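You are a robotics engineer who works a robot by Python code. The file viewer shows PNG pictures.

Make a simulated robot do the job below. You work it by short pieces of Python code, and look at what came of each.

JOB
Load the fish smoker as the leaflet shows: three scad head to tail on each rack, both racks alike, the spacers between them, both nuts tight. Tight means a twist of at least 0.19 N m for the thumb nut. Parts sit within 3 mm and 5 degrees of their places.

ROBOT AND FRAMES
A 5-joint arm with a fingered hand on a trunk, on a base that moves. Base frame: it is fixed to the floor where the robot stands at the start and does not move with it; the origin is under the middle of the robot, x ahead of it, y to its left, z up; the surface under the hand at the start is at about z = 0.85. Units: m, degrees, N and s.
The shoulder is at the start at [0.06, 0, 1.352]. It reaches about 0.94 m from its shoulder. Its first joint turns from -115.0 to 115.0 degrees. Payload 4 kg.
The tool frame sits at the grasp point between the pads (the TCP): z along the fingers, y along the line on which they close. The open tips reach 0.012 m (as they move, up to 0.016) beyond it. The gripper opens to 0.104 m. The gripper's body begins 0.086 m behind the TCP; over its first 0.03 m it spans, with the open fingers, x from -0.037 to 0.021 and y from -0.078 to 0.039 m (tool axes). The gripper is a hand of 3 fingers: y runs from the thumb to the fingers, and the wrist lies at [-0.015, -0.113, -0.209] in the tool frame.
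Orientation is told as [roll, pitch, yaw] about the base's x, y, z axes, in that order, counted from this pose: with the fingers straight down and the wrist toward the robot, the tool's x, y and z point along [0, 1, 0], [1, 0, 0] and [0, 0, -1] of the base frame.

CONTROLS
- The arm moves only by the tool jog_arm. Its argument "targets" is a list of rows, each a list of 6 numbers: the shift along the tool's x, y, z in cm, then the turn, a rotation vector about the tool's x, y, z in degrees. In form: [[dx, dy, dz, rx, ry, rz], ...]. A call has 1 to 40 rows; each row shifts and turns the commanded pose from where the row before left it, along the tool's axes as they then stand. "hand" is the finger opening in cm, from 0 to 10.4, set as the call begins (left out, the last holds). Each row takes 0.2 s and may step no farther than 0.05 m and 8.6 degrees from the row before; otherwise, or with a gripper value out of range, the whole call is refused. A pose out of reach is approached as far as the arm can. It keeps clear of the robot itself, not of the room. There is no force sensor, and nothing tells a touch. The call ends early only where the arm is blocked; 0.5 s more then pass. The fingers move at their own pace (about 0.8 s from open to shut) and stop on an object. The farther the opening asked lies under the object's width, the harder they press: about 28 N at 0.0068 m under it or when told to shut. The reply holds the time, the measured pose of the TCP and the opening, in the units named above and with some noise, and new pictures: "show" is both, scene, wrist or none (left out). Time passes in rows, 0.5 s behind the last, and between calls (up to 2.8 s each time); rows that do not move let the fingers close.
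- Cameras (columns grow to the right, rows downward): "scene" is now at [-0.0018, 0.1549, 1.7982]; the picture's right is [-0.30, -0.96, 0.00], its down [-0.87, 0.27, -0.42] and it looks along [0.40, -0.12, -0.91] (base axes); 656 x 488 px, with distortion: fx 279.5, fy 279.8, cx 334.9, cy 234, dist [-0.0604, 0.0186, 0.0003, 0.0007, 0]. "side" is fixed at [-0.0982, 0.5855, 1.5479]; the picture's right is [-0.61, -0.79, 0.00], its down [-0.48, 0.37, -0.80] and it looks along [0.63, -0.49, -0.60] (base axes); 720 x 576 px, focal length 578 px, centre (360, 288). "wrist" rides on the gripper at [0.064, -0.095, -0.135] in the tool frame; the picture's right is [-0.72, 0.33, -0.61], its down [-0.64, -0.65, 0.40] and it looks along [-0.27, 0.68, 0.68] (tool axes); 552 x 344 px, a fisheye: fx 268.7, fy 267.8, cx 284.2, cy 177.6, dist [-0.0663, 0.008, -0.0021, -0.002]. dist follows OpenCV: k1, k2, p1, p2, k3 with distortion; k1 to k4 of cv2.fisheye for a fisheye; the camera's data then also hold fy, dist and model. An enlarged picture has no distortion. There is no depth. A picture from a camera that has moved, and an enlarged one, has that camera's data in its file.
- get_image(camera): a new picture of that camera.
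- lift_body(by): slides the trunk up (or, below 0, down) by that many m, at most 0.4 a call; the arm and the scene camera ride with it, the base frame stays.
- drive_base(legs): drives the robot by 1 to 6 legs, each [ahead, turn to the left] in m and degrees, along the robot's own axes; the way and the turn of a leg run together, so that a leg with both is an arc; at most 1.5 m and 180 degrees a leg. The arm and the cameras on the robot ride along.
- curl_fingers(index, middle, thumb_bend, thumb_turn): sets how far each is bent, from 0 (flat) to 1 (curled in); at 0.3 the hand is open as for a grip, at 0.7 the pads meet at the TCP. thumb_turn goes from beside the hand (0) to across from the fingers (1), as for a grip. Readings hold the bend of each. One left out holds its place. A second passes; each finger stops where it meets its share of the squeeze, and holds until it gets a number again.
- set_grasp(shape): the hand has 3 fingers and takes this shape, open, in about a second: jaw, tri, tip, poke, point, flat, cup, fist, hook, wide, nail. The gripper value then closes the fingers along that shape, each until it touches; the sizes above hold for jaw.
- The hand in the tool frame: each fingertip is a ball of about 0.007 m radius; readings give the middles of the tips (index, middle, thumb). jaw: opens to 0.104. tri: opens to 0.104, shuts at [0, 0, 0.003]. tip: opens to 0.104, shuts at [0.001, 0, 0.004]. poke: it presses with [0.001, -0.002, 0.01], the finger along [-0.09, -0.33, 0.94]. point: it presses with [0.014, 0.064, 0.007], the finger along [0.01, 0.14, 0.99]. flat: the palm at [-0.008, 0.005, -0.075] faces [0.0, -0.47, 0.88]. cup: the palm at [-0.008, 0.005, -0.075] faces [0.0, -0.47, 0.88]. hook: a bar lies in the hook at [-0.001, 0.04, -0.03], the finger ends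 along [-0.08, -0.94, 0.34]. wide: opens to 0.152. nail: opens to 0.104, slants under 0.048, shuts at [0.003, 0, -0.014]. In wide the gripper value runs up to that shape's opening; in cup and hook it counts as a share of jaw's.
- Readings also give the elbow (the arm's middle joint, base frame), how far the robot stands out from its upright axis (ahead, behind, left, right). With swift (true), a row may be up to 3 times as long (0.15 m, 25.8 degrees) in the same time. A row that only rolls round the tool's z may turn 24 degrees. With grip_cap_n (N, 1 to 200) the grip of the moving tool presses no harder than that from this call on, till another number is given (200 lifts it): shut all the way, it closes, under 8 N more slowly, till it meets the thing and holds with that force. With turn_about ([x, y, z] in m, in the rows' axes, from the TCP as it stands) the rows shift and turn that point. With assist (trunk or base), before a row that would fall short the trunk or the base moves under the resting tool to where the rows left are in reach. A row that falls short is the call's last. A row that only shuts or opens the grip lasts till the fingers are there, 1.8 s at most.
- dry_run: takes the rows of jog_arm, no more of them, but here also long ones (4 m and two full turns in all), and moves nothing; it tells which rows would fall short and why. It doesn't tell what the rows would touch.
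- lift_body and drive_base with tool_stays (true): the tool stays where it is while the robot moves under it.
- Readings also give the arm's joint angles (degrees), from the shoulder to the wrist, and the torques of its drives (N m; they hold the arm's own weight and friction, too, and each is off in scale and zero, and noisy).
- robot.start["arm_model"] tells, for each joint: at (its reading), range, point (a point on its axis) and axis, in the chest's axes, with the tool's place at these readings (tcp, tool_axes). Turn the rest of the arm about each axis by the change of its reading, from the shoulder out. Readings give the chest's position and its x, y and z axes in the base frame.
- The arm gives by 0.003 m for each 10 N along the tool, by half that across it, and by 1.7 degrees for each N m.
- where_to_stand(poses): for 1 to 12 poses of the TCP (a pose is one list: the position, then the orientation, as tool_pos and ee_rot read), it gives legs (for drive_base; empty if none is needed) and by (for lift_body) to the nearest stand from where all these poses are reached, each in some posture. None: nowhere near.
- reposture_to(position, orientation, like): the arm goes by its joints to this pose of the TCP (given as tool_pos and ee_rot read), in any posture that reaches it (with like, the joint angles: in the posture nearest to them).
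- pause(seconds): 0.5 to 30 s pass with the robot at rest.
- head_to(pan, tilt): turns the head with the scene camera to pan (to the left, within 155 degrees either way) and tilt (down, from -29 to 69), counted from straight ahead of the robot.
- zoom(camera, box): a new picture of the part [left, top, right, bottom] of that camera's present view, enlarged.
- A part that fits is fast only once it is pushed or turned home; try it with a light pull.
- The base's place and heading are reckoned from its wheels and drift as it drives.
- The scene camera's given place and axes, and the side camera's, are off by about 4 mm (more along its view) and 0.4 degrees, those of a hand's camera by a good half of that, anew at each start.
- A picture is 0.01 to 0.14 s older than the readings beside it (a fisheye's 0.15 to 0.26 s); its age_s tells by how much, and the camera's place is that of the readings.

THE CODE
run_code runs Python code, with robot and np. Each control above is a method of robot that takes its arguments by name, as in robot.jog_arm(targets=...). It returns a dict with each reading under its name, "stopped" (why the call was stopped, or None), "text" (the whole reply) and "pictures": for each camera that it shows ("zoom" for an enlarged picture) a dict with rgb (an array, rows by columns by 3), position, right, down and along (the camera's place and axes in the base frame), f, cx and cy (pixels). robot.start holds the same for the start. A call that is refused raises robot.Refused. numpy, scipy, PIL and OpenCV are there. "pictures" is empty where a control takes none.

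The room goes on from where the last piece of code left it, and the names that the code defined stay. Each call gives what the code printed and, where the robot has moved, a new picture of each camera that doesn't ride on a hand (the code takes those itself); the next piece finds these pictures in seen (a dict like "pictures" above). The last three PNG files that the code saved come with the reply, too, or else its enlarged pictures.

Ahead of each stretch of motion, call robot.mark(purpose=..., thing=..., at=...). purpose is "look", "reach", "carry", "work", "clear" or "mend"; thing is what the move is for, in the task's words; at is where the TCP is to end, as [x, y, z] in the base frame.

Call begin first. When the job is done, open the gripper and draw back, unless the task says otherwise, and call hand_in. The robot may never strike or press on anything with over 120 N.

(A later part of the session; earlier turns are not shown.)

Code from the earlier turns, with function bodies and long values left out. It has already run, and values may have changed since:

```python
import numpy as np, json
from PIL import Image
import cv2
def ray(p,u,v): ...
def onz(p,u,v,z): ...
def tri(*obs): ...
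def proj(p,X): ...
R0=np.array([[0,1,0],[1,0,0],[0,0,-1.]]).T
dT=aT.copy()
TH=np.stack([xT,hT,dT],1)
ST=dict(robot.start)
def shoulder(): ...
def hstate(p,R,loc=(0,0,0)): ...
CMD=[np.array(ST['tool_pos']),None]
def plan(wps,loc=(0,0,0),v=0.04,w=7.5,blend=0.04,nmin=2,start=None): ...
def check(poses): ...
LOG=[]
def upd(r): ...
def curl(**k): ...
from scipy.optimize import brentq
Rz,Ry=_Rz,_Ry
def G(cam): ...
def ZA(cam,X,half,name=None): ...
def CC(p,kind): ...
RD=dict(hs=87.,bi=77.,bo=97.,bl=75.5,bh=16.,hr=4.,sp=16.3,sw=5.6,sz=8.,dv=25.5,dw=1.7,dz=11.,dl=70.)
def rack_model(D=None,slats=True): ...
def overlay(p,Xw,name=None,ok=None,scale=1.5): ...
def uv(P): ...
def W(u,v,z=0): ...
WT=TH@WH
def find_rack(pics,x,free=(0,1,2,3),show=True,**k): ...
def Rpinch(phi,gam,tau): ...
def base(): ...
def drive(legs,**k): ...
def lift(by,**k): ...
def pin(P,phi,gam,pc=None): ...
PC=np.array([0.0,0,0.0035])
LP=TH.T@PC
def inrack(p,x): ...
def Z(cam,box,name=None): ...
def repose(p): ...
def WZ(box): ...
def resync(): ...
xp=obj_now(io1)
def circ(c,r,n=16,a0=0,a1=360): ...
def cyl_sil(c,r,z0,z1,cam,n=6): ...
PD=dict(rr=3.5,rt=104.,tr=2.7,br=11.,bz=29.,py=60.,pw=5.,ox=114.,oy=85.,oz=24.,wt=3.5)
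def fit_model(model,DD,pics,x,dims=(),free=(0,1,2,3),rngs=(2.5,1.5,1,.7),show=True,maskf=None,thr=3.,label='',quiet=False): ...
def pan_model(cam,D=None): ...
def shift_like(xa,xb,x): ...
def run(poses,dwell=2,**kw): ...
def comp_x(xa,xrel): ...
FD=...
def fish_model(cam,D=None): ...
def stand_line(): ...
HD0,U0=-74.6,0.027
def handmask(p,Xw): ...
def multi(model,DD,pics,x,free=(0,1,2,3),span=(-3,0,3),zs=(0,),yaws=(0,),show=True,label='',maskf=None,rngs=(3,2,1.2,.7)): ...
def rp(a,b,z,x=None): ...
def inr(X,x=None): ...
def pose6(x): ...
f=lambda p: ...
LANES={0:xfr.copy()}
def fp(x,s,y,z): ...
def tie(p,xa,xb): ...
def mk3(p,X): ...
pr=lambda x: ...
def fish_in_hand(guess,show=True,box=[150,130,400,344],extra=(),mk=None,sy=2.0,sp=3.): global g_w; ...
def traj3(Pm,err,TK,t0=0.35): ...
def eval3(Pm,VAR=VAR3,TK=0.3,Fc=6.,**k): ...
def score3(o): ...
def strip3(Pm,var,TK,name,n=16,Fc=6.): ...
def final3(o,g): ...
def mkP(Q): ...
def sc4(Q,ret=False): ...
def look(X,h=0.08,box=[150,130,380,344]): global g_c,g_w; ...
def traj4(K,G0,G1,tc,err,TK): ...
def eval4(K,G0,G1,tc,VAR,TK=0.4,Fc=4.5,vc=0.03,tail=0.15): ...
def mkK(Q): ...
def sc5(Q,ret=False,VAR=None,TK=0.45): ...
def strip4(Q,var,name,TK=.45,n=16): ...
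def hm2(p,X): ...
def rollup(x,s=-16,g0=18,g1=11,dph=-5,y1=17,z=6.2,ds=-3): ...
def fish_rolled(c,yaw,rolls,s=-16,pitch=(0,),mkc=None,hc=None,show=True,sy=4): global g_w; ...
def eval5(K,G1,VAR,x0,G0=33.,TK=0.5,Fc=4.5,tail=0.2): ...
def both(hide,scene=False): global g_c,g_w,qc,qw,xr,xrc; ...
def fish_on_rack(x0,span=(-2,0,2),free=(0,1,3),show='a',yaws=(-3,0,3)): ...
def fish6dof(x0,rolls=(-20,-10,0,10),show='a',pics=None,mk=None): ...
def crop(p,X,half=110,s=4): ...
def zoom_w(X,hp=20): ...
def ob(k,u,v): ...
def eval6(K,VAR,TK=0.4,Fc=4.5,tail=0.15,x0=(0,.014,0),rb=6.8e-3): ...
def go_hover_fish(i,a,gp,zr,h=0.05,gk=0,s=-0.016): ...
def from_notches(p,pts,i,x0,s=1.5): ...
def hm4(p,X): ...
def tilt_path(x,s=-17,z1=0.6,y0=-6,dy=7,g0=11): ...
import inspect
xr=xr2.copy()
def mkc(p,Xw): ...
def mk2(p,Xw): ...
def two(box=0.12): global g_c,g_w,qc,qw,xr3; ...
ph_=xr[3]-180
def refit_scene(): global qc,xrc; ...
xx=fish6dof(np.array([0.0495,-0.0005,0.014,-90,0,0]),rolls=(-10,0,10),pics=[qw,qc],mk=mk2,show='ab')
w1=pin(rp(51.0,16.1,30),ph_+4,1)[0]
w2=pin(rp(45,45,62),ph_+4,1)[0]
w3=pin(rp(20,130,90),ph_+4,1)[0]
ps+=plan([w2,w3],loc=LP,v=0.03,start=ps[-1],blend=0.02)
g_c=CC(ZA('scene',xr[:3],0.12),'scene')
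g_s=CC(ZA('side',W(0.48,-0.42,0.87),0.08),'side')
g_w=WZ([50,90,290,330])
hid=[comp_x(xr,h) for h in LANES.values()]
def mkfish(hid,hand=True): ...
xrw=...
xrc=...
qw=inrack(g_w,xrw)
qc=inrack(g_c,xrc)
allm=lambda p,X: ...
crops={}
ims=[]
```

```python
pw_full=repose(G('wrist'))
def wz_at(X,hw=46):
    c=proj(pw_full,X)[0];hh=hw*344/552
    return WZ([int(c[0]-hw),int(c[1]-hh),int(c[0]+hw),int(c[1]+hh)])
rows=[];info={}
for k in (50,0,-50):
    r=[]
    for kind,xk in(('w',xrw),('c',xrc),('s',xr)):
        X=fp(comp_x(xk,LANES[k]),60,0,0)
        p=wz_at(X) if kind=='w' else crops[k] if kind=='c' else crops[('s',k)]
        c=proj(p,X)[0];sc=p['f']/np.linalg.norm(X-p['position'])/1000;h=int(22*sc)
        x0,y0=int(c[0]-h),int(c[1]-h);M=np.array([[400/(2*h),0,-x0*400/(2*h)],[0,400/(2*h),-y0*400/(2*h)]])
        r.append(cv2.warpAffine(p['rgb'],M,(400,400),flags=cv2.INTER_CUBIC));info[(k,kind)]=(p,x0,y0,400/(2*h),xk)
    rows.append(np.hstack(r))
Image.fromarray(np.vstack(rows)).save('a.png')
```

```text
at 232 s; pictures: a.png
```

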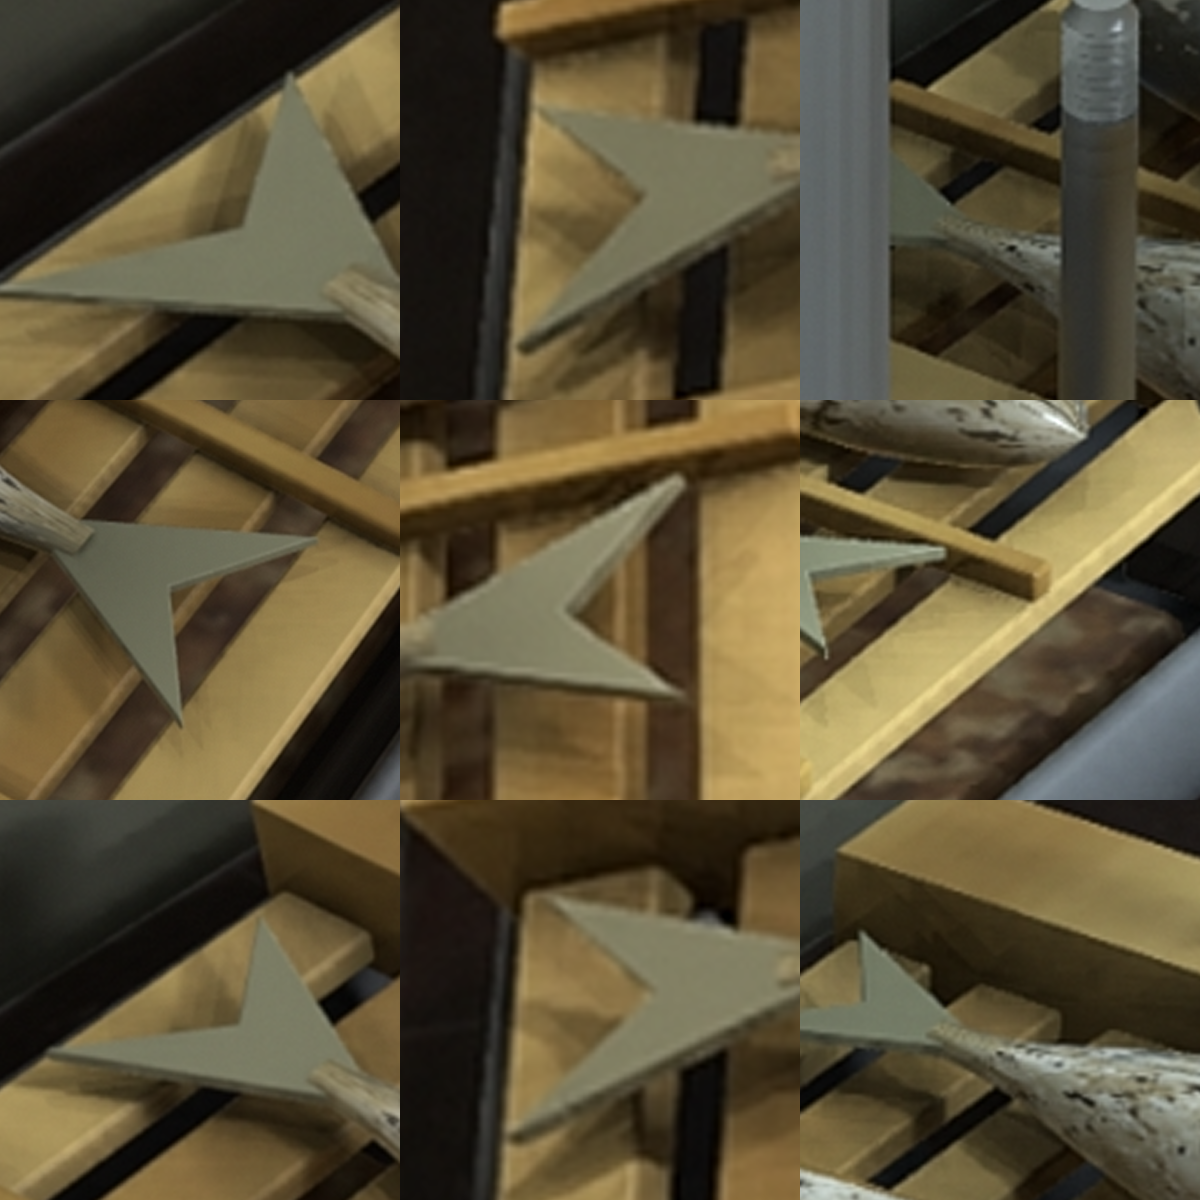

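```python
pts={(50,'w'):[(291,72),(-8,290),(245,228)],(50,'c'):[(135,106),(119,345),(243,195)],
(0,'w'):[(322,137),(181,322),(170,188)],(0,'c'):[(280,72),(283,293),(163,210)],
(-50,'w'):[(262,114),(46,252),(240,224)],(-50,'c'):[(146,95),(108,336),(250,187)]}
for k in(50,0,-50):
    obs={}
    for kind in 'wc':
        p,x0,y0,s_,xk=info[(k,kind)];q=inrack(p,xk);obs[kind]=[(q,x0+u/s_,y0+v/s_) for u,v in pts[(k,kind)]]
        A=[onz(*o,0.0147) for o in obs[kind]];print(k,kind,'flat span',round(1000*np.linalg.norm(np.array(A[0])-A[1]),1),np.round(1000*np.array(A),1)[:,:2].tolist())
    T=[tri(a,b) for a,b in zip(obs['w'],obs['c'])];print('   tri',[(np.round(1000*x,1).tolist(),round(e*1000,1)) for x,e in T])
```

```text
50 w flat span 25.4 [[40.0, -65.9], [65.4, -65.1], [52.5, -55.8]]
50 c flat span 25.1 [[40.1, -66.2], [65.3, -65.8], [52.1, -57.1]]
   tri [([39.9, -66.3, 14.4], np.float64(0.1)), ([65.3, -65.6, 14.5], np.float64(0.3)), ([52.3, -56.6, 14.5], np.float64(0.5))]
0 w flat span 25.8 [[-15.7, 66.0], [10.1, 66.0], [-2.2, 56.3]]
0 c flat span 25.4 [[-15.4, 66.4], [10.0, 66.6], [-2.3, 56.7]]
   tri [([-16.1, 65.9, 14.1], np.float64(0.1)), ([10.0, 66.3, 14.6], np.float64(0.3)), ([-2.3, 56.5, 14.7], np.float64(0.2))]
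-50 w flat span 25.9 [[-64.1, -64.2], [-38.1, -65.4], [-51.0, -55.2]]
-50 c flat span 25.6 [[-64.5, -64.9], [-38.9, -66.2], [-52.1, -56.2]]
   tri [([-64.2, -64.5, 14.7], np.float64(0.3)), ([-38.0, -65.3, 15.3], np.float64(0.3)), ([-50.5, -54.9, 15.7], np.float64(0.4))]
at 232 s; pictures: none, as the robot has not moved
```

```python
FD['ty']=12.9;FD['tx']=66.3
p=CC(Z('scene',[200,130,520,400]),'scene');g_b=p
Image.fromarray(cv2.resize(np.clip(p['rgb'].astype(float)**0.7*5.3,0,255).astype(np.uint8),None,fx=1.6,fy=1.6,interpolation=cv2.INTER_CUBIC)).save('a.png');print(p['rgb'].shape)
print(ST['stands out'],base(),HD0,U0)
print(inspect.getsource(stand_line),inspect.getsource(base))
```

```text
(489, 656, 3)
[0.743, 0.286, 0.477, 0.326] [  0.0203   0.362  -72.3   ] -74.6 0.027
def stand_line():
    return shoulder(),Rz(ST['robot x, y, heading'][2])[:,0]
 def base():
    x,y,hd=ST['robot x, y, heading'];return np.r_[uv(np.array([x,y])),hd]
at 232 s; pictures: a.png
```

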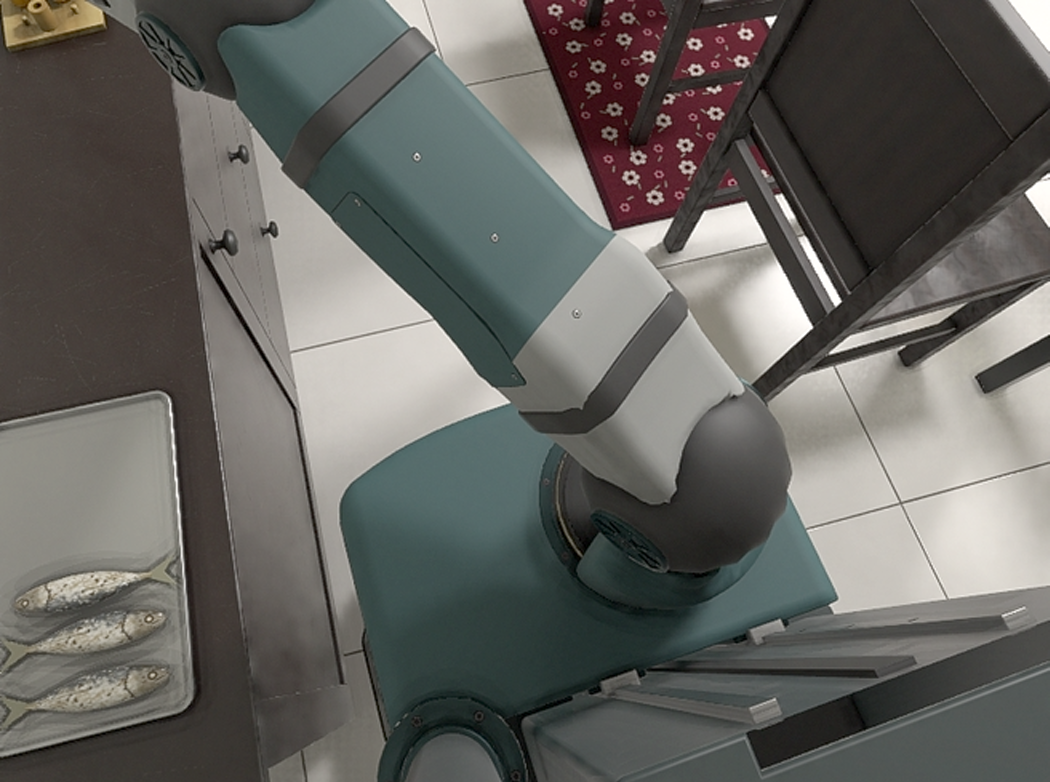

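```python
print(robot.start['stands out'],robot.start['robot x, y, heading'])
seenv=set()
for l in LOG:
    try: print(l['time_s'],l['stands out'],l['robot x, y, heading'],end=' | ')
    except: pass
    break
for (u_,v_),z in(((343,683),0),((293,352),0),((240,640),0.8485),((174,90),0.8485)):
    print(uv(onz(g_b,u_/1.6,v_/1.6,z)))
ps_=CC(G('side'),'side')
for a,b in(((232,243),(478,402)),((244,154),None),((274,230),(512,456))):
    if b: X,e=tri((g_b,a[0]/1.6,a[1]/1.6),(ps_,*b));print(uv(X),X[2],e)
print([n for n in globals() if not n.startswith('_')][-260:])
```

```text
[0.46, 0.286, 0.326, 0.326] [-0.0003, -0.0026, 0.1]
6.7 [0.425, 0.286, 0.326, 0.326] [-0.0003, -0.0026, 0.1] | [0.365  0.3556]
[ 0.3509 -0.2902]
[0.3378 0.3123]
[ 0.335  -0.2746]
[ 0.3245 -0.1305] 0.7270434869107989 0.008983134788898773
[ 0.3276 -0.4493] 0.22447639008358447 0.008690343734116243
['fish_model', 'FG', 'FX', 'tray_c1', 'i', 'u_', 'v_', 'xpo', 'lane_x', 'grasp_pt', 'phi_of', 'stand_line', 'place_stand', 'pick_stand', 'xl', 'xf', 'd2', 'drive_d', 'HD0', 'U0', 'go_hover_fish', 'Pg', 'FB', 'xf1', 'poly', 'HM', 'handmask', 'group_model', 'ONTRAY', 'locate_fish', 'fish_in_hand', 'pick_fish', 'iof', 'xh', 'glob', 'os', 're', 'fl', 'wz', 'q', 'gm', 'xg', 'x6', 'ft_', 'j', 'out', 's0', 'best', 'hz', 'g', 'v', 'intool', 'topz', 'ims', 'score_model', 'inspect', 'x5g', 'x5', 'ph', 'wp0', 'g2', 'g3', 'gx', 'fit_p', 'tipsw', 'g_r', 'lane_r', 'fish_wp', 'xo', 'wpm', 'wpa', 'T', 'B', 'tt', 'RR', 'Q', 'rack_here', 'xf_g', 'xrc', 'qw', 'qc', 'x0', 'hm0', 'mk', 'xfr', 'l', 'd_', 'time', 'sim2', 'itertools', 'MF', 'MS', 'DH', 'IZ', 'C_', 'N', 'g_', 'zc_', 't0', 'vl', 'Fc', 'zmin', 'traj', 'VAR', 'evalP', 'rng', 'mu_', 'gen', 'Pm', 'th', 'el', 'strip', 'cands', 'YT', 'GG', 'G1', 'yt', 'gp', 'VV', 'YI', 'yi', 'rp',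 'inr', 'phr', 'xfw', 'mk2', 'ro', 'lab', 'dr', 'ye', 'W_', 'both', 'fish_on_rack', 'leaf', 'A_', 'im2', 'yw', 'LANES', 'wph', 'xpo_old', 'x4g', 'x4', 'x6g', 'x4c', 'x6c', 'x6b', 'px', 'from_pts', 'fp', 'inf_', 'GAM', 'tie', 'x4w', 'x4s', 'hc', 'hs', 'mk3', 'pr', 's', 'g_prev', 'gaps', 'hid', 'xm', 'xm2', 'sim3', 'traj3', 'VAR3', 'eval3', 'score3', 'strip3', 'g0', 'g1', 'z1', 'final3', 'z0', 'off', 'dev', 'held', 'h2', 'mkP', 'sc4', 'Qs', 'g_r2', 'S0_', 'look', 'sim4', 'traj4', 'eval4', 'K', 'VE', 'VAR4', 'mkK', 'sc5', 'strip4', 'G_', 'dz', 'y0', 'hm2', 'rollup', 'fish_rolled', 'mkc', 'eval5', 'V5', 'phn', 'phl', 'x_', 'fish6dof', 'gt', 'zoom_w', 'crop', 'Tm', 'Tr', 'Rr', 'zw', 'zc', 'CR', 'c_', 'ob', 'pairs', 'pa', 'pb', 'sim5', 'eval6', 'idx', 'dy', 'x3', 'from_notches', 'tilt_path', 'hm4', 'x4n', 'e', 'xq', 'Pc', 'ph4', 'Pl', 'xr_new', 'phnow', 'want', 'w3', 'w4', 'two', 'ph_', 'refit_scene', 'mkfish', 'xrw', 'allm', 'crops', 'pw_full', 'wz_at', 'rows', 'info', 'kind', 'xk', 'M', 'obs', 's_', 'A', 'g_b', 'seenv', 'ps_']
at 232 s; pictures: none, as the robot has not moved
```

```python
p=CC(Z('scene',[240,330,400,488]),'scene');g_b2=p
Image.fromarray(cv2.resize(np.clip(p['rgb'].astype(float)**0.6*9.2,0,255).astype(np.uint8),None,fx=1.5,fy=1.5,interpolation=cv2.INTER_CUBIC)).save('a.png');print(p['rgb'].shape,p['position'],uv(p['position']))
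```

```text
(489, 656, 3) [0.0772 0.4034 1.5514] [0.1757 0.3712]
at 232 s; pictures: a.png
```

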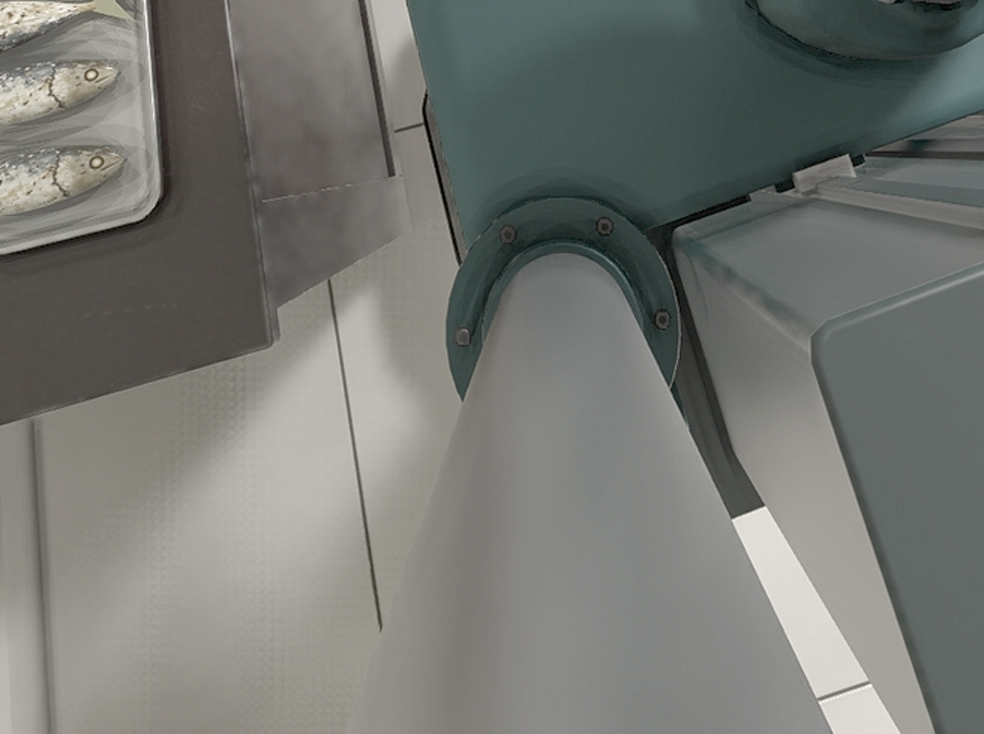

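```python
bx=np.array(ST['robot x, y, heading'][:2]+[0.]);Rb=Rz(ST['robot x, y, heading'][2])
for (u_,v_) in((424,100),(457,260),(403,177),(745,515)):
    for z in(0,0.1,0.2,0.3):
        X=onz(g_b2,u_/1.5,v_/1.5,z);print((u_,v_),z,np.round(uv(X),3),np.round((X-bx)@Rb,3)[:2],end=' ; ')
    print()
```

```text
(424, 100) 0 [0.315 0.287] [0.092 0.29 ] ; (424, 100) 0.1 [0.306 0.292] [0.086 0.282] ; (424, 100) 0.2 [0.297 0.298] [0.08  0.273] ; (424, 100) 0.3 [0.288 0.303] [0.074 0.264] ; 
(457, 260) 0 [0.312 0.457] [-0.078  0.296] ; (457, 260) 0.1 [0.303 0.451] [-0.073  0.287] ; (457, 260) 0.2 [0.294 0.446] [-0.068  0.278] ; (457, 260) 0.3 [0.285 0.44 ] [-0.063  0.269] ; 
(403, 177) 0 [0.354 0.36 ] [0.02  0.334] ; (403, 177) 0.1 [0.343 0.361] [0.019 0.322] ; (403, 177) 0.2 [0.331 0.362] [0.018 0.311] ; (403, 177) 0.3 [0.32  0.362] [0.016 0.299] ; 
(745, 515) 0 [0.07  0.755] [-0.39   0.072] ; (745, 515) 0.1 [0.077 0.73 ] [-0.364  0.077] ; (745, 515) 0.2 [0.084 0.705] [-0.339  0.083] ; (745, 515) 0.3 [0.091 0.681] [-0.314  0.088] ;
at 232 s; pictures: none, as the robot has not moved
```

```python
print(PD,RD)
g_c=CC(ZA('scene',W(0.46,-0.42,0.87),0.08),'scene');Image.fromarray(cv2.resize(g_c['rgb'],None,fx=1.4,fy=1.4,interpolation=cv2.INTER_CUBIC)).save('a.png')
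g_s=CC(ZA('side',W(0.48,-0.42,0.87),0.08),'side');Image.fromarray(cv2.resize(g_s['rgb'],None,fx=1.3,fy=1.3,interpolation=cv2.INTER_CUBIC)).save('b.png')
```

```text
{'rr': 4.0, 'rt': 104.8, 'tr': 3.0, 'br': 12.0, 'bz': 28.9, 'py': 60.1, 'pw': 5.95, 'ox': 114.0, 'oy': 85.0, 'oz': 24.0, 'wt': 3.5} {'hs': 87.0, 'bi': 76.0, 'bo': 98.0, 'bl': 76.0, 'bh': 16.0, 'hr': 5.0, 'sp': 17.0, 'sw': 5.45, 'sz': 6.0, 'dv': 25.0, 'dw': 1.75, 'dz': 9.8, 'dl': 73.0}
at 232 s; pictures: a.png, b.png
```

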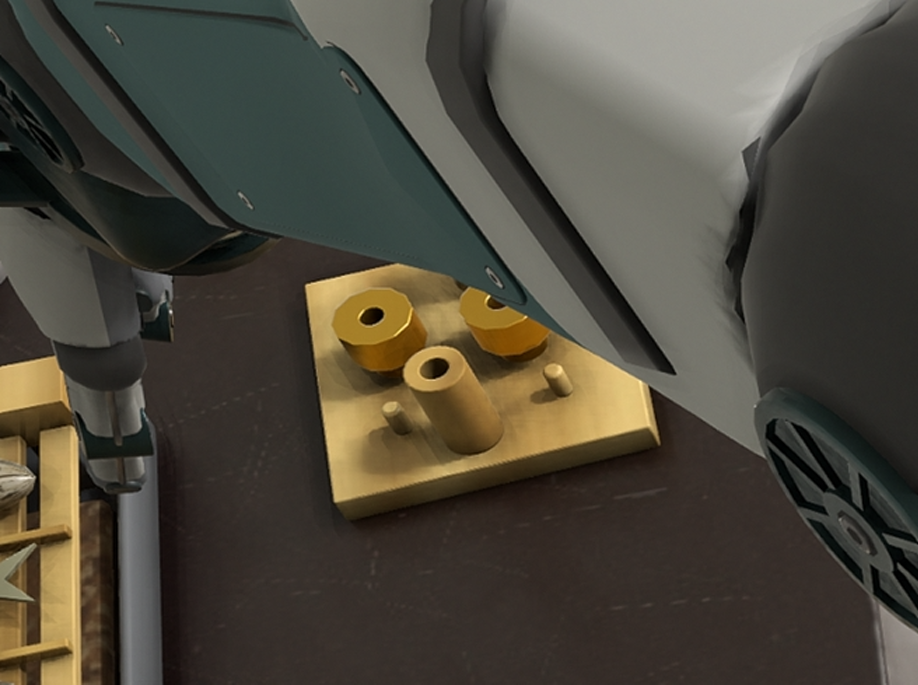

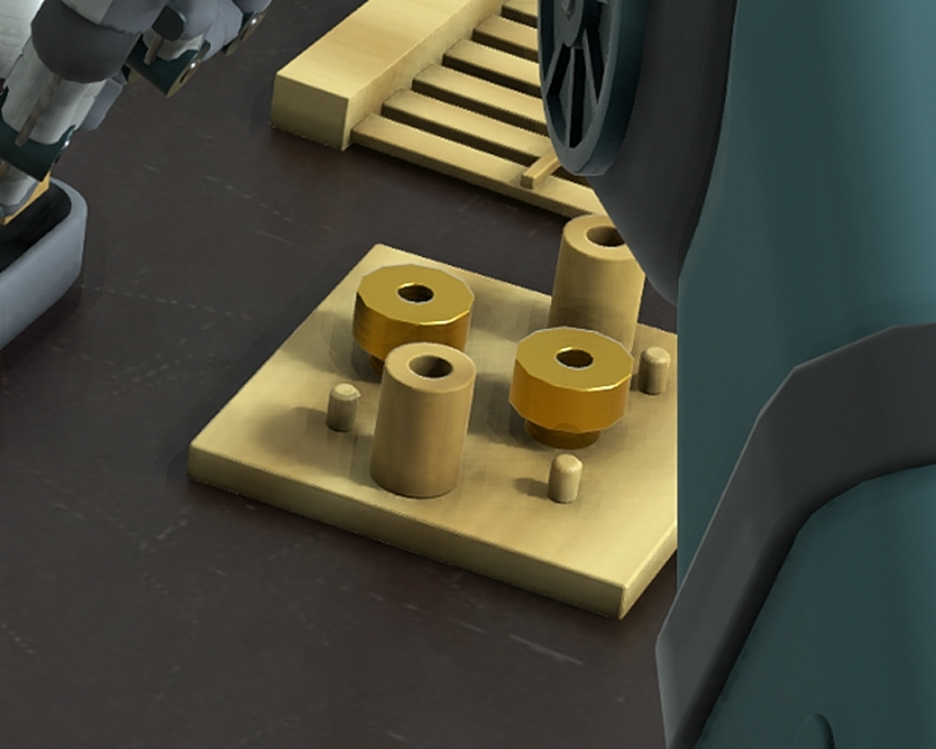

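```python
ZT=0.8485
def height(p,top,bot,z0):
    B=onz(p,*bot,z0);o,d=ray(p,*top)
    s=((B-o)[:2]@d[:2])/(d[:2]@d[:2]);return B,(o+s*d)[2]-z0
print(height(g_c,(337/1.4,503/1.4),(352/1.4,520/1.4),ZT),height(g_s,(626/1.3,587/1.3),(621/1.3,618/1.3),ZT),height(g_s,(191/1.3,444/1.3),(188/1.3,474/1.3),ZT))
SD={'ro':10.,'ri':4.7,'h':30.}
def spacer_model(cam,D=None):
    D=D or SD;P=[];T=[];cam=cam*1000;a=np.degrees(np.arctan2(cam[1],cam[0]))
    def add(q): P.extend(q[0]);T.extend(q[1])
    add(circ((0,0,D['h']),D['ro'],28));add(circ((0,0,D['h']),D['ri'],16));add(cyl_sil((0,0),D['ro'],3,D['h']-3,cam,10));add(circ((0,0,0),D['ro'],12,a-66,a+78))
    return np.array(P)/1000,np.array(T),np.zeros((0,2,3))
ND={'ro':13.8,'ri':4.,'h':20.,'h1':8.,'rc':8.5}
def nut_model(cam,D=None):
    D=D or ND;P=[];T=[];cam=cam*1000;a=np.degrees(np.arctan2(cam[1],cam[0]))
    def add(q): P.extend(q[0]);T.extend(q[1])
    add(circ((0,0,D['h']),D['ro'],36));add(circ((0,0,D['h']),D['ri'],16));add(cyl_sil((0,0),D['ro'],D['h1']+2,D['h']-2,cam,5));add(circ((0,0,D['h1']),D['ro'],14,a-66,a+76))
    add(circ((0,0,0),D['rc'],6,a-40,a+56))
    return np.array(P)/1000,np.array(T),np.zeros((0,2,3))
zb=ZT+0.008
sp1s=np.r_[onz(g_s,429/1.3,366/1.3,zb+0.03)[:2],zb,0,0,0]
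o=fit_model(spacer_model,SD,[g_s],sp1s,dims=('ro','ri','h'),free=(0,1),show='a',label='spacer side')
nBs=np.r_[onz(g_s,574/1.3,357/1.3,zb+0.02)[:2],zb,0,0,0]
o2=fit_model(nut_model,ND,[g_s],nBs,dims=('ro','ri','h','h1'),free=(0,1),show='b',label='nut side')
sp1=np.r_[onz(g_c,434/1.4,369/1.4,zb+0.03)[:2],zb,0,0,0]
o3=fit_model(spacer_model,SD,[g_c],sp1,dims=('ro','ri','h'),free=(0,1),show='c',label='spacer scene');print(uv(o3[0]),uv(o[0]),uv(o2[0]),uv(xr))
```

```text
(array([ 0.5895, -0.2355,  0.8485]), np.float64(0.008950877671380919)) (array([ 0.4989, -0.2611,  0.8485]), np.float64(0.008703631724578886)) (array([ 0.6024, -0.225 ,  0.8485]), np.float64(0.008597787321370065))
spacer side [ 0.5617 -0.2582  0.8565  0.      0.      0.    ] n [76] med 0.05 score 66 {'ro': 10.52, 'ri': 4.85, 'h': 30.22}
nut side [ 0.553  -0.3004  0.8565  0.      0.      0.    ] n [82] med 0.09 score 66 {'ro': 13.77, 'ri': 4.06, 'h': 20.42, 'h1': 8.36}
spacer scene [ 0.5502 -0.2692  0.8565  0.      0.      0.    ] n [74] med 0.07 score 61 {'ro': 10.56, 'ri': 4.83, 'h': 30.06}
[ 0.4653 -0.3984] [ 0.4792 -0.3906] [ 0.4602 -0.4293] [ 0.654  -0.3241]
at 232 s; pictures: a.png, b.png, c.png
```

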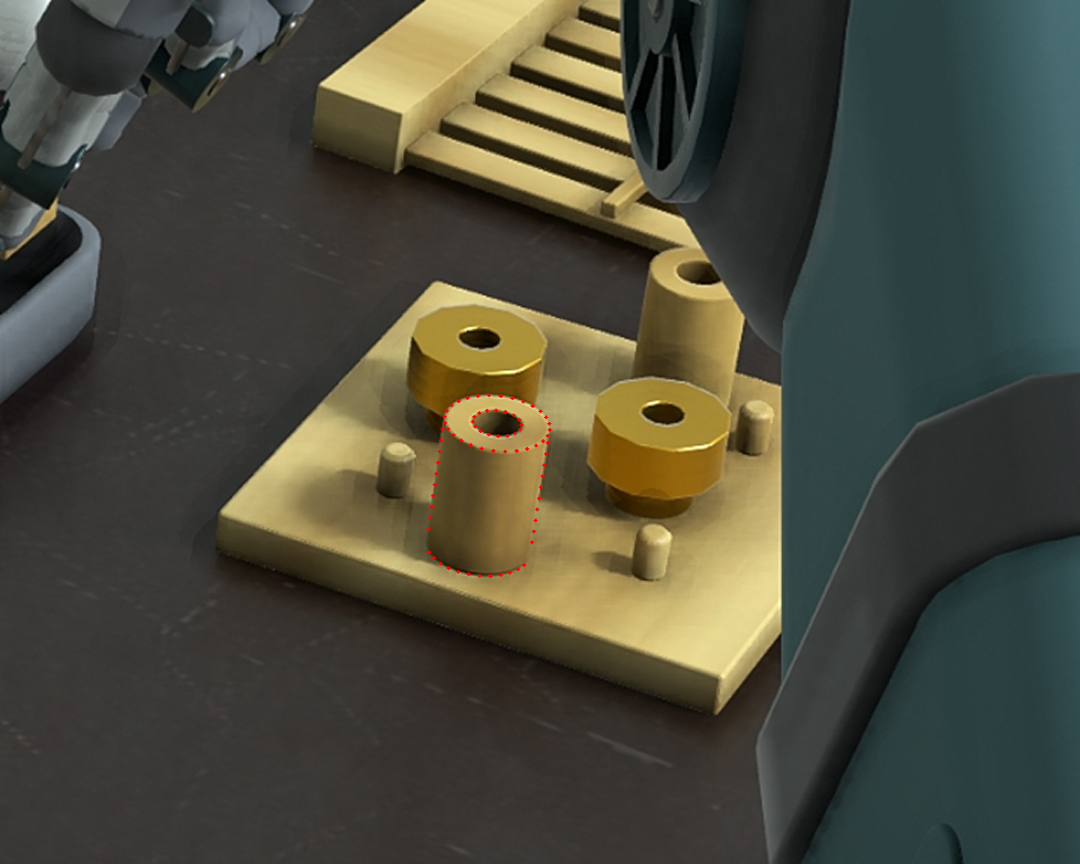

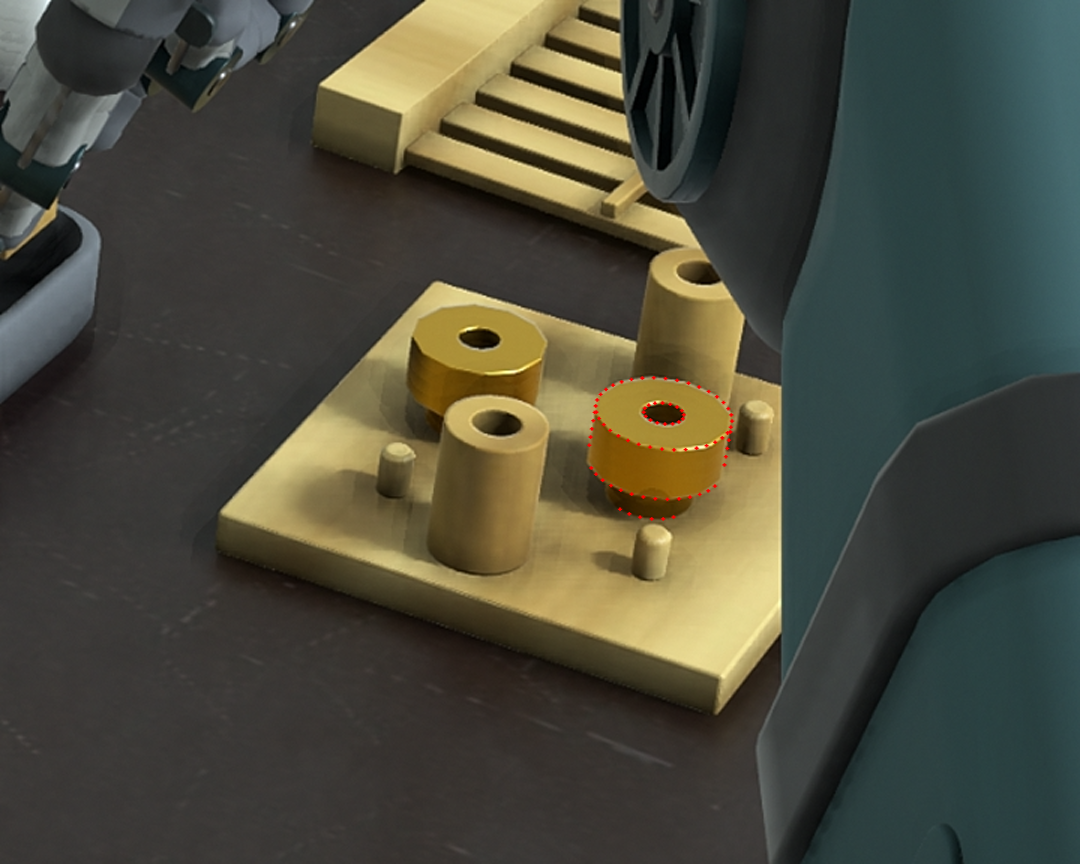

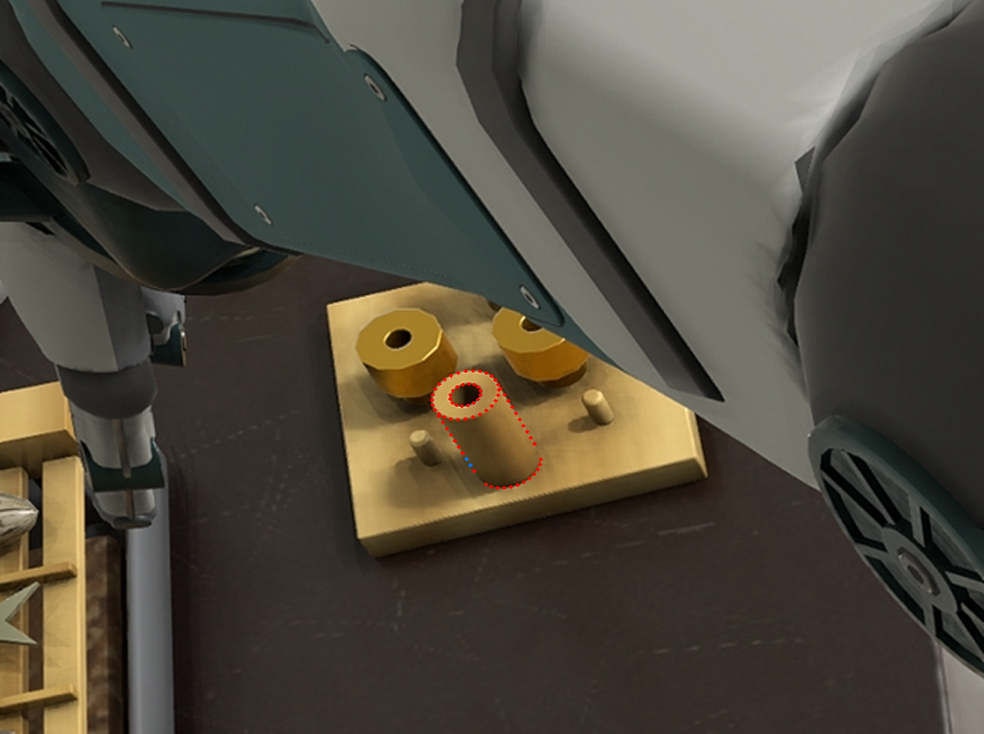

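```python
SD.update(ro=10.5,ri=4.82,h=30.);ND.update(ro=13.75,ri=4.05,h=20.2,h1=8.2,rc=9.)
LAY={'s1':onz(g_s,429/1.3,366/1.3,zb+0.03),'s2':onz(g_s,605/1.3,236/1.3,zb+0.03),'nA':onz(g_s,415/1.3,293/1.3,zb+0.02),'nB':onz(g_s,574/1.3,357/1.3,zb+0.02)}
for i,q in enumerate([(344,388),(566,460),(655,352)]): LAY['p%d'%i]=onz(g_s,q[0]/1.3,q[1]/1.3,zb+0.011)
sp1=o3[0];off=sp1[:2]-LAY['s1'][:2]
for k in LAY: LAY[k][:2]+=off;print(k,np.round(1000*uv(LAY[k]),1),np.round(1000*(uv(LAY[k])-uv(sp1)),1))
print(uv(rp(87,0,0)),uv(rp(-87,0,0)))
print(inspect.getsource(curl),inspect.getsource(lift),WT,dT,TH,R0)
```

```text
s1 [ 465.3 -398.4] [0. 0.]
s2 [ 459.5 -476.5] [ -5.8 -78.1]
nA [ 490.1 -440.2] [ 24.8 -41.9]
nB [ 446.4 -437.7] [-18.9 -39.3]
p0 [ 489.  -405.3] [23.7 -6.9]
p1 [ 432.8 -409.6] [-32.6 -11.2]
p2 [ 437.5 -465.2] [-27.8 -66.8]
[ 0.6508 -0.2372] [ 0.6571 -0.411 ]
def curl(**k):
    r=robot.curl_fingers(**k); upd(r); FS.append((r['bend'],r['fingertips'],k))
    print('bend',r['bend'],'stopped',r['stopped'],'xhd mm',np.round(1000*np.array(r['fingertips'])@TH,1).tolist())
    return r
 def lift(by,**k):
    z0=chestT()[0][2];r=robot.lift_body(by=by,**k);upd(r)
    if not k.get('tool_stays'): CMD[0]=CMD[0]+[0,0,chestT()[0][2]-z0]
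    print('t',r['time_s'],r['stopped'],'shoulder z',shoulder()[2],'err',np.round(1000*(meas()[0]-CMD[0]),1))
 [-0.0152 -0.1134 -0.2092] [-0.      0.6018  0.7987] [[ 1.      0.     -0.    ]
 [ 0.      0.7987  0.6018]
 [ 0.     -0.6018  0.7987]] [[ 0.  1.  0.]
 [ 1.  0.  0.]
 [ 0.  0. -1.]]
at 232 s; pictures: none, as the robot has not moved
```

```python
def legs_end(legs):
    x,y,h=ST['robot x, y, heading']
    for d,t in legs:
        for k in range(20): h+=t/40;x+=d/20*np.cos(np.radians(h));y+=d/20*np.sin(np.radians(h));h+=t/40
    return x,y,h
def to_now(P,fut):
    x,y,h=ST['robot x, y, heading'];return np.array([x,y,0])+Rz(h-fut[2])@(np.array(P,float)-[fut[0],fut[1],0])
def pin0(P,tau=0.,gam=0.,pc=None):
    """pinch with a given lean; closing direction follows from the arm's azimuth"""
    S=shoulder();az=np.degrees(np.arctan2(P[1]-S[1],P[0]-S[0]));pc=PC if pc is None else pc
    def f(phi):
        R=Rpinch(phi,gam,tau);Wr=np.array(P)+R@(WT-pc)-S;a=R@dT;return (Wr[0]*a[1]-Wr[1]*a[0])/np.hypot(Wr[0],Wr[1])
    phi=brentq(f,az-70,az+70);R=Rpinch(phi,gam,tau);_,psi,tilt,inf=hstate(np.array(P)-R@pc,R);inf['phi']=phi
    return (np.array(P,float),psi,tilt),inf
legs=[[0.2,-10],[0.27,0],[0.11,6]];fut=legs_end(legs);print(uv(np.array(fut[:2])),fut[2])
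Ph=np.r_[sp1[:2],zb+0.03+0.045];Pn=to_now(Ph,fut);wp,inf=pin0(Pn);print(uv(Pn),inf)
Pc=CMD[0]+CMD[1]@PC;print(uv(Pc),Pc[2])
mid=pin0(W(0.47,0.0,0.965),15)[0]
ps=plan([mid,wp],loc=LP,v=0.045,blend=0.08);check(ps)
for p in ps[::2]: print(np.round(uv(p[0]),3),round(p[0][2],3),'cam',np.round(uv(p[0]+p[1]@[.064,-.095,-.135]),3),'knuckle',np.round(uv(p[0]+p[1]@[0,.074,-.05]),3))
```

```text
[-0.0253 -0.2155] -76.29999999999977
[0.5224 0.2138] {'az': np.float64(2.616888589070656), 'roll': np.float64(0.001488642025033661), 'lat': np.float64(-1.3311711809635571e-14), 'reach': np.float64(0.3947790192764209), 'phi': 2.61875252306381}
[ 0.5234 -0.3088] 0.9696999999987367
n 15 reach 0.391..0.628 roll [-38.   0.] az [-38.   3.]
[ 0.519 -0.292] 0.973 cam [ 0.508 -0.2  ] knuckle [ 0.508 -0.369]
[ 0.506 -0.214] 0.972 cam [ 0.492 -0.12 ] knuckle [ 0.506 -0.29 ]
[ 0.491 -0.128] 0.97 cam [ 0.472 -0.032] knuckle [ 0.504 -0.202]
[ 0.478 -0.041] 0.968 cam [0.451 0.054] knuckle [ 0.504 -0.111]
[0.482 0.044] 0.961 cam [0.442 0.139] knuckle [ 0.525 -0.016]
[0.498 0.113] 0.951 cam [0.442 0.206] knuckle [0.556 0.069]
[0.514 0.18 ] 0.94 cam [0.443 0.267] knuckle [0.583 0.155]
[0.522 0.214] 0.935 cam [0.443 0.296] knuckle [0.595 0.199]
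at 232 s; pictures: none, as the robot has not moved
```

```python
Ph=np.r_[sp1[:2],zb+0.03+0.055]-0.045*np.array([np.cos(np.radians(14)),np.sin(np.radians(14)),0])+0.01*np.array([-np.sin(np.radians(14)),np.cos(np.radians(14)),0]);Pn=to_now(Ph,fut);wp,inf=pin0(Pn)
robot.mark(purpose='reach',thing='spacer',at=[float(sp1[0]),float(sp1[1]),float(zb+0.022)])
r=robot.set_grasp(shape='tri');upd(r);print(r['fingertips'],r['width'])
ps=plan([pin0(W(0.46,0.0,0.965),15)[0],wp],loc=LP,v=0.045,blend=0.08);check(ps)
run(ps,dwell=0,hand=4.0,grip_cap_n=200)
print(ST['fingertips'],ST['width'])
drive(legs);resync()
g_w=WZ([150,130,400,344]);Image.fromarray(cv2.resize(g_w['rgb'],None,fx=1.4,fy=1.4,interpolation=cv2.INTER_CUBIC)).save('a.png')
```

```text
[[0.0078, 0.0578, 0.0025], [-0.0105, 0.0522, 0.0055], [0.0002, -0.058, 0.0024]] 0.1004
n 15 reach 0.350..0.628 roll [-38.   0.] az [-38.   2.]
t 236.8 stopped None pos [0.4071 0.3328 0.944 ] err mm [ 0.7 -0.6 -1. ] deg [-0.09 -0.2   0.17] q [-74.8  14.2 132.   -3.3  -0.1] chest [-0.0713, 0.3568, 1.1088]
[[0.0082, 0.0277, 0.0038], [-0.0086, 0.0263, 0.0043], [0.0001, -0.0278, 0.0027]] 0.0404
t 241.1 stopped None base u,v,heading [ -0.0284  -0.2046 -77.1   ] shoulder [-0.0303 -0.2647] tool [0.4995, -0.2662, 0.9447] err [1.8 0.8 0.9]
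resync [1.3 0.5 0.9] [ 0.05 -0.01 -0.03]
at 241 s; pictures: scene, side, a.png
```

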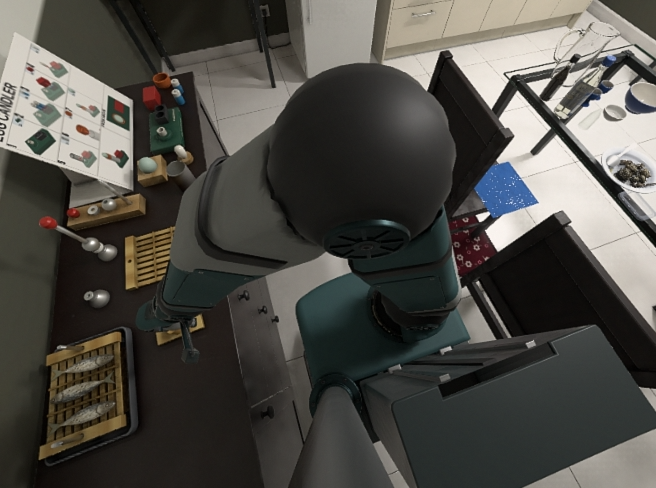

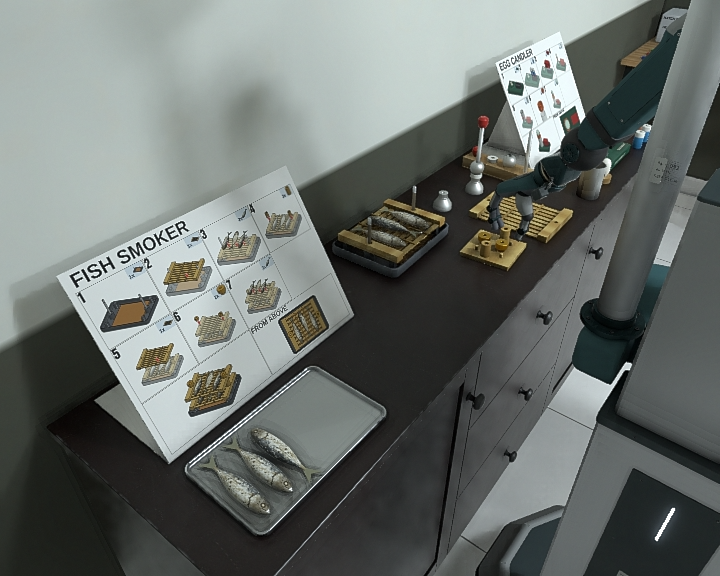

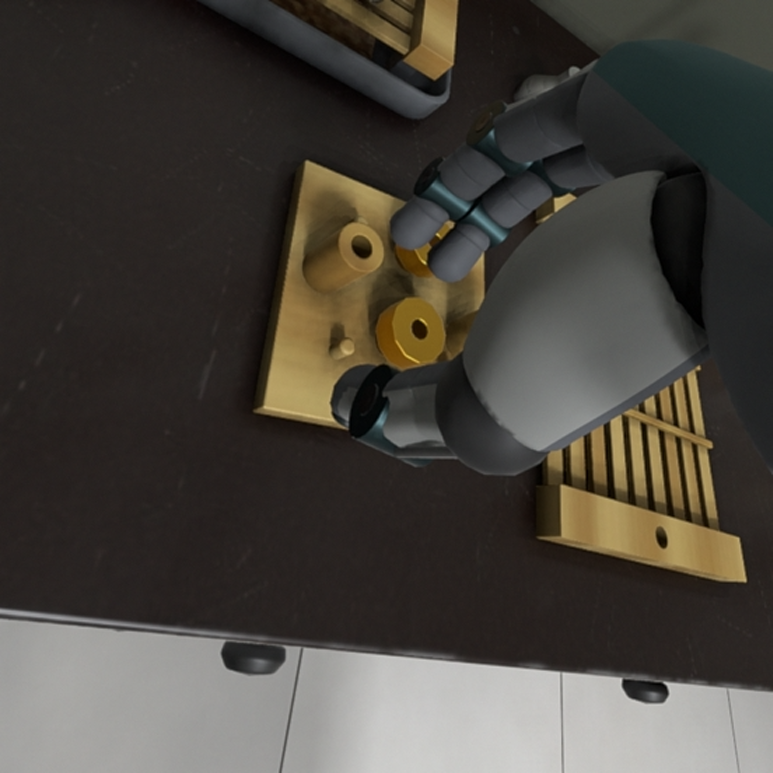

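```python
x0=np.r_[onz(g_w,361/1.4,246/1.4,zb+0.03)[:2],zb,0,0,0]
sp1=fit_model(spacer_model,SD,[g_w],x0,free=(0,1),show='a',label='spacer z fixed')[0]
sp1z=fit_model(spacer_model,SD,[g_w],sp1,free=(0,1,2),show=False,label='spacer z free',rngs=(1,.7))[0]
x0=np.r_[onz(g_w,420/1.4,329/1.4,zb+0.02)[:2],zb,0,0,0]
nB=fit_model(nut_model,ND,[g_w],x0,free=(0,1),show=False,label='nutB')[0];print(uv(sp1),uv(nB))
# board corners for its height
c1=onz(g_w,308/1.4,160/1.4,zb);c2=onz(g_w,255/1.4,410/1.4,zb);print('board side',np.linalg.norm(c1-c2),np.linalg.norm(onz(g_s,191/1.3,444/1.3,zb)-onz(g_s,626/1.3,587/1.3,zb)))
g1=CC(ZA('scene',xr[:3],0.14),'scene')
xr_new=find_rack([g1],shift_like(o3[0],np.r_[sp1[:3],0,0,0],xr),free=(0,1,3),show='b');print(xr_new,uv(xr_new))
def rods_fit(pics,x,show=False,maskf=None,free=(0,1,3)):
    return fit_model(pan_model,PD,pics,x,free=free,show=show,maskf=maskf,rngs=(2,1.2,.7),label='pan')[0]
def rod_model(cam,D=None):
    P=[];T=[];cam=cam*1000
    def add(a): P.extend(a[0]);T.extend(a[1])
    for s in(-1,1):
        add(cyl_sil((s*87,0),4,50,101,cam,16));add(circ((s*87,0,104.8),3,12))
    return np.array(P)/1000,np.array(T),np.zeros((0,2,3))
xp=fit_model(rod_model,{},[g1],np.r_[xr_new[:2],xr_new[2]-0.029,xr_new[3],0,0],free=(0,1,3),show='c',label='rods')[0];print(inr(xp[:3],xr_new))
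```

```text
spacer z fixed [ 0.5483 -0.2683  0.8565  0.      0.      0.    ] n [76] med 0.18 score 45 {}
spacer z free [ 0.5466 -0.2673  0.8592  0.      0.      0.    ] n [76] med 0.10 score 55 {}
nutB [ 0.5397 -0.3113  0.8565  0.      0.      0.    ] n [82] med 0.28 score 37 {}
[ 0.4637 -0.397 ] [ 0.4445 -0.4365]
board side 0.11312966756757392 0.10965576883385471
score 84 rack [  0.7159  -0.1477   0.8797 106.5467  -0.       0.    ] n [166] med res mm 0.25 {}
[  0.7159  -0.1477   0.8797 106.5467  -0.       0.    ] [ 0.6561 -0.3222]
Traceback (most recent call last):
  File "code197", line 18, in <module>
    xp=fit_model(rod_model,{},[g1],np.r_[xr_new[:2],xr_new[2]-0.029,xr_new[3],0,0],free=(0,1,3),show='c',label='rods')[0];print(inr(xp[:3],xr_new))
       ~~~~~~~~~^^^^^^^^^^^^^^^^^^^^^^^^^^^^^^^^^^^^^^^^^^^^^^^^^^^^^^^^^^^^^^^^^^^^^^^^^^^^^^^^^^^^^^^^^^^^^^^^^^^^^^
  File "code51", line 38, in fit_model
    f=least_squares(rs,np.r_[x[free],[D[k] for k in dims]],loss='cauchy',f_scale=rg/4,x_scale=np.r_[np.array([1e-3,1e-3,1e-3,.5,.5,.5])[free],np.ones(len(dims))]);x,D=unpack(f.x)
  File "code51", line 37, in rs
    return np.concatenate(o)
           ~~~~~~~~~~~~~~^^^
ValueError: need at least one array to concatenate
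at 241 s; pictures: a.png
```

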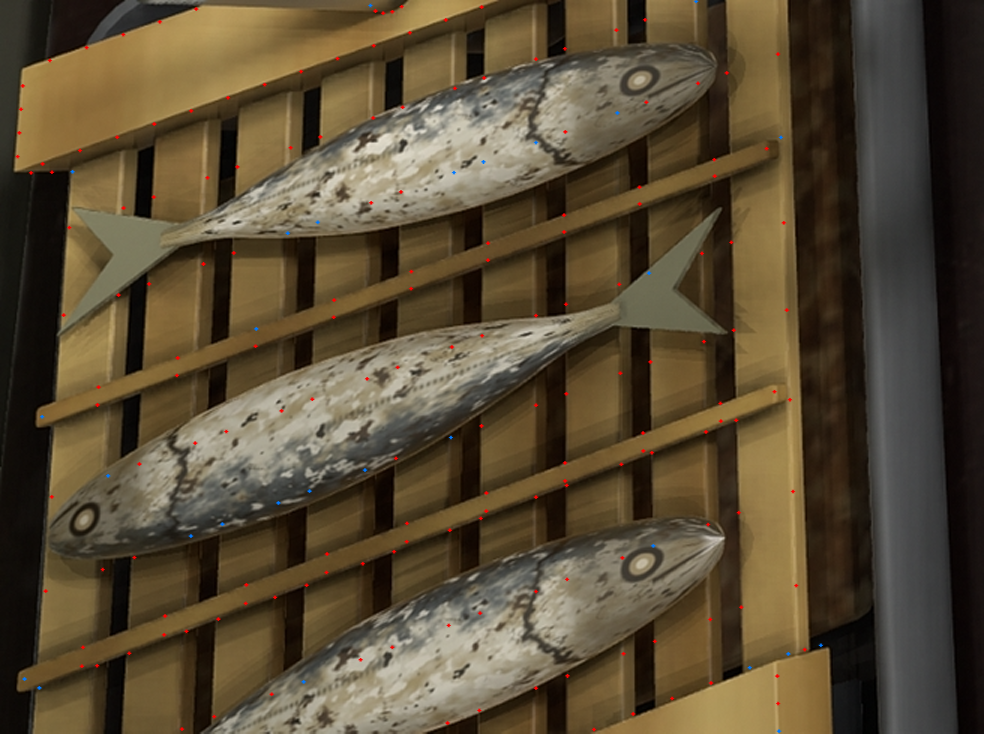

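```python
zb=0.8592;sp1=sp1z.copy()
g1=CC(Z('scene',[10,315,190,480]),'scene')
xr_c=find_rack([g1],xr_new,free=(0,1,2,3),show='b');print(xr_c,uv(xr_c))
xp=fit_model(rod_model,{},[g1],np.r_[xr_c[:2],xr_c[2]-0.029,xr_c[3],0,0],free=(0,1,3),show='c',label='rods')[0];print(inr(xp[:3],xr_c))
tips=np.array(ST['fingertips']);print(tips)
```

```text
score 170 rack [  0.714   -0.1477   0.8827 106.3817  -0.      -0.    ] n [287] med res mm 0.16 {}
[  0.714   -0.1477   0.8827 106.3817  -0.      -0.    ] [ 0.6542 -0.3218]
rods [  0.7138  -0.1469   0.8537 106.2976   0.       0.    ] n [87] med 0.16 score 55 {}
[  0.9  -0.1 -29. ]
[[ 0.0082  0.0277  0.0038]
 [-0.0086  0.0263  0.0043]
 [ 0.0001 -0.0278  0.0027]]
at 241 s; pictures: a.png, c.png
```

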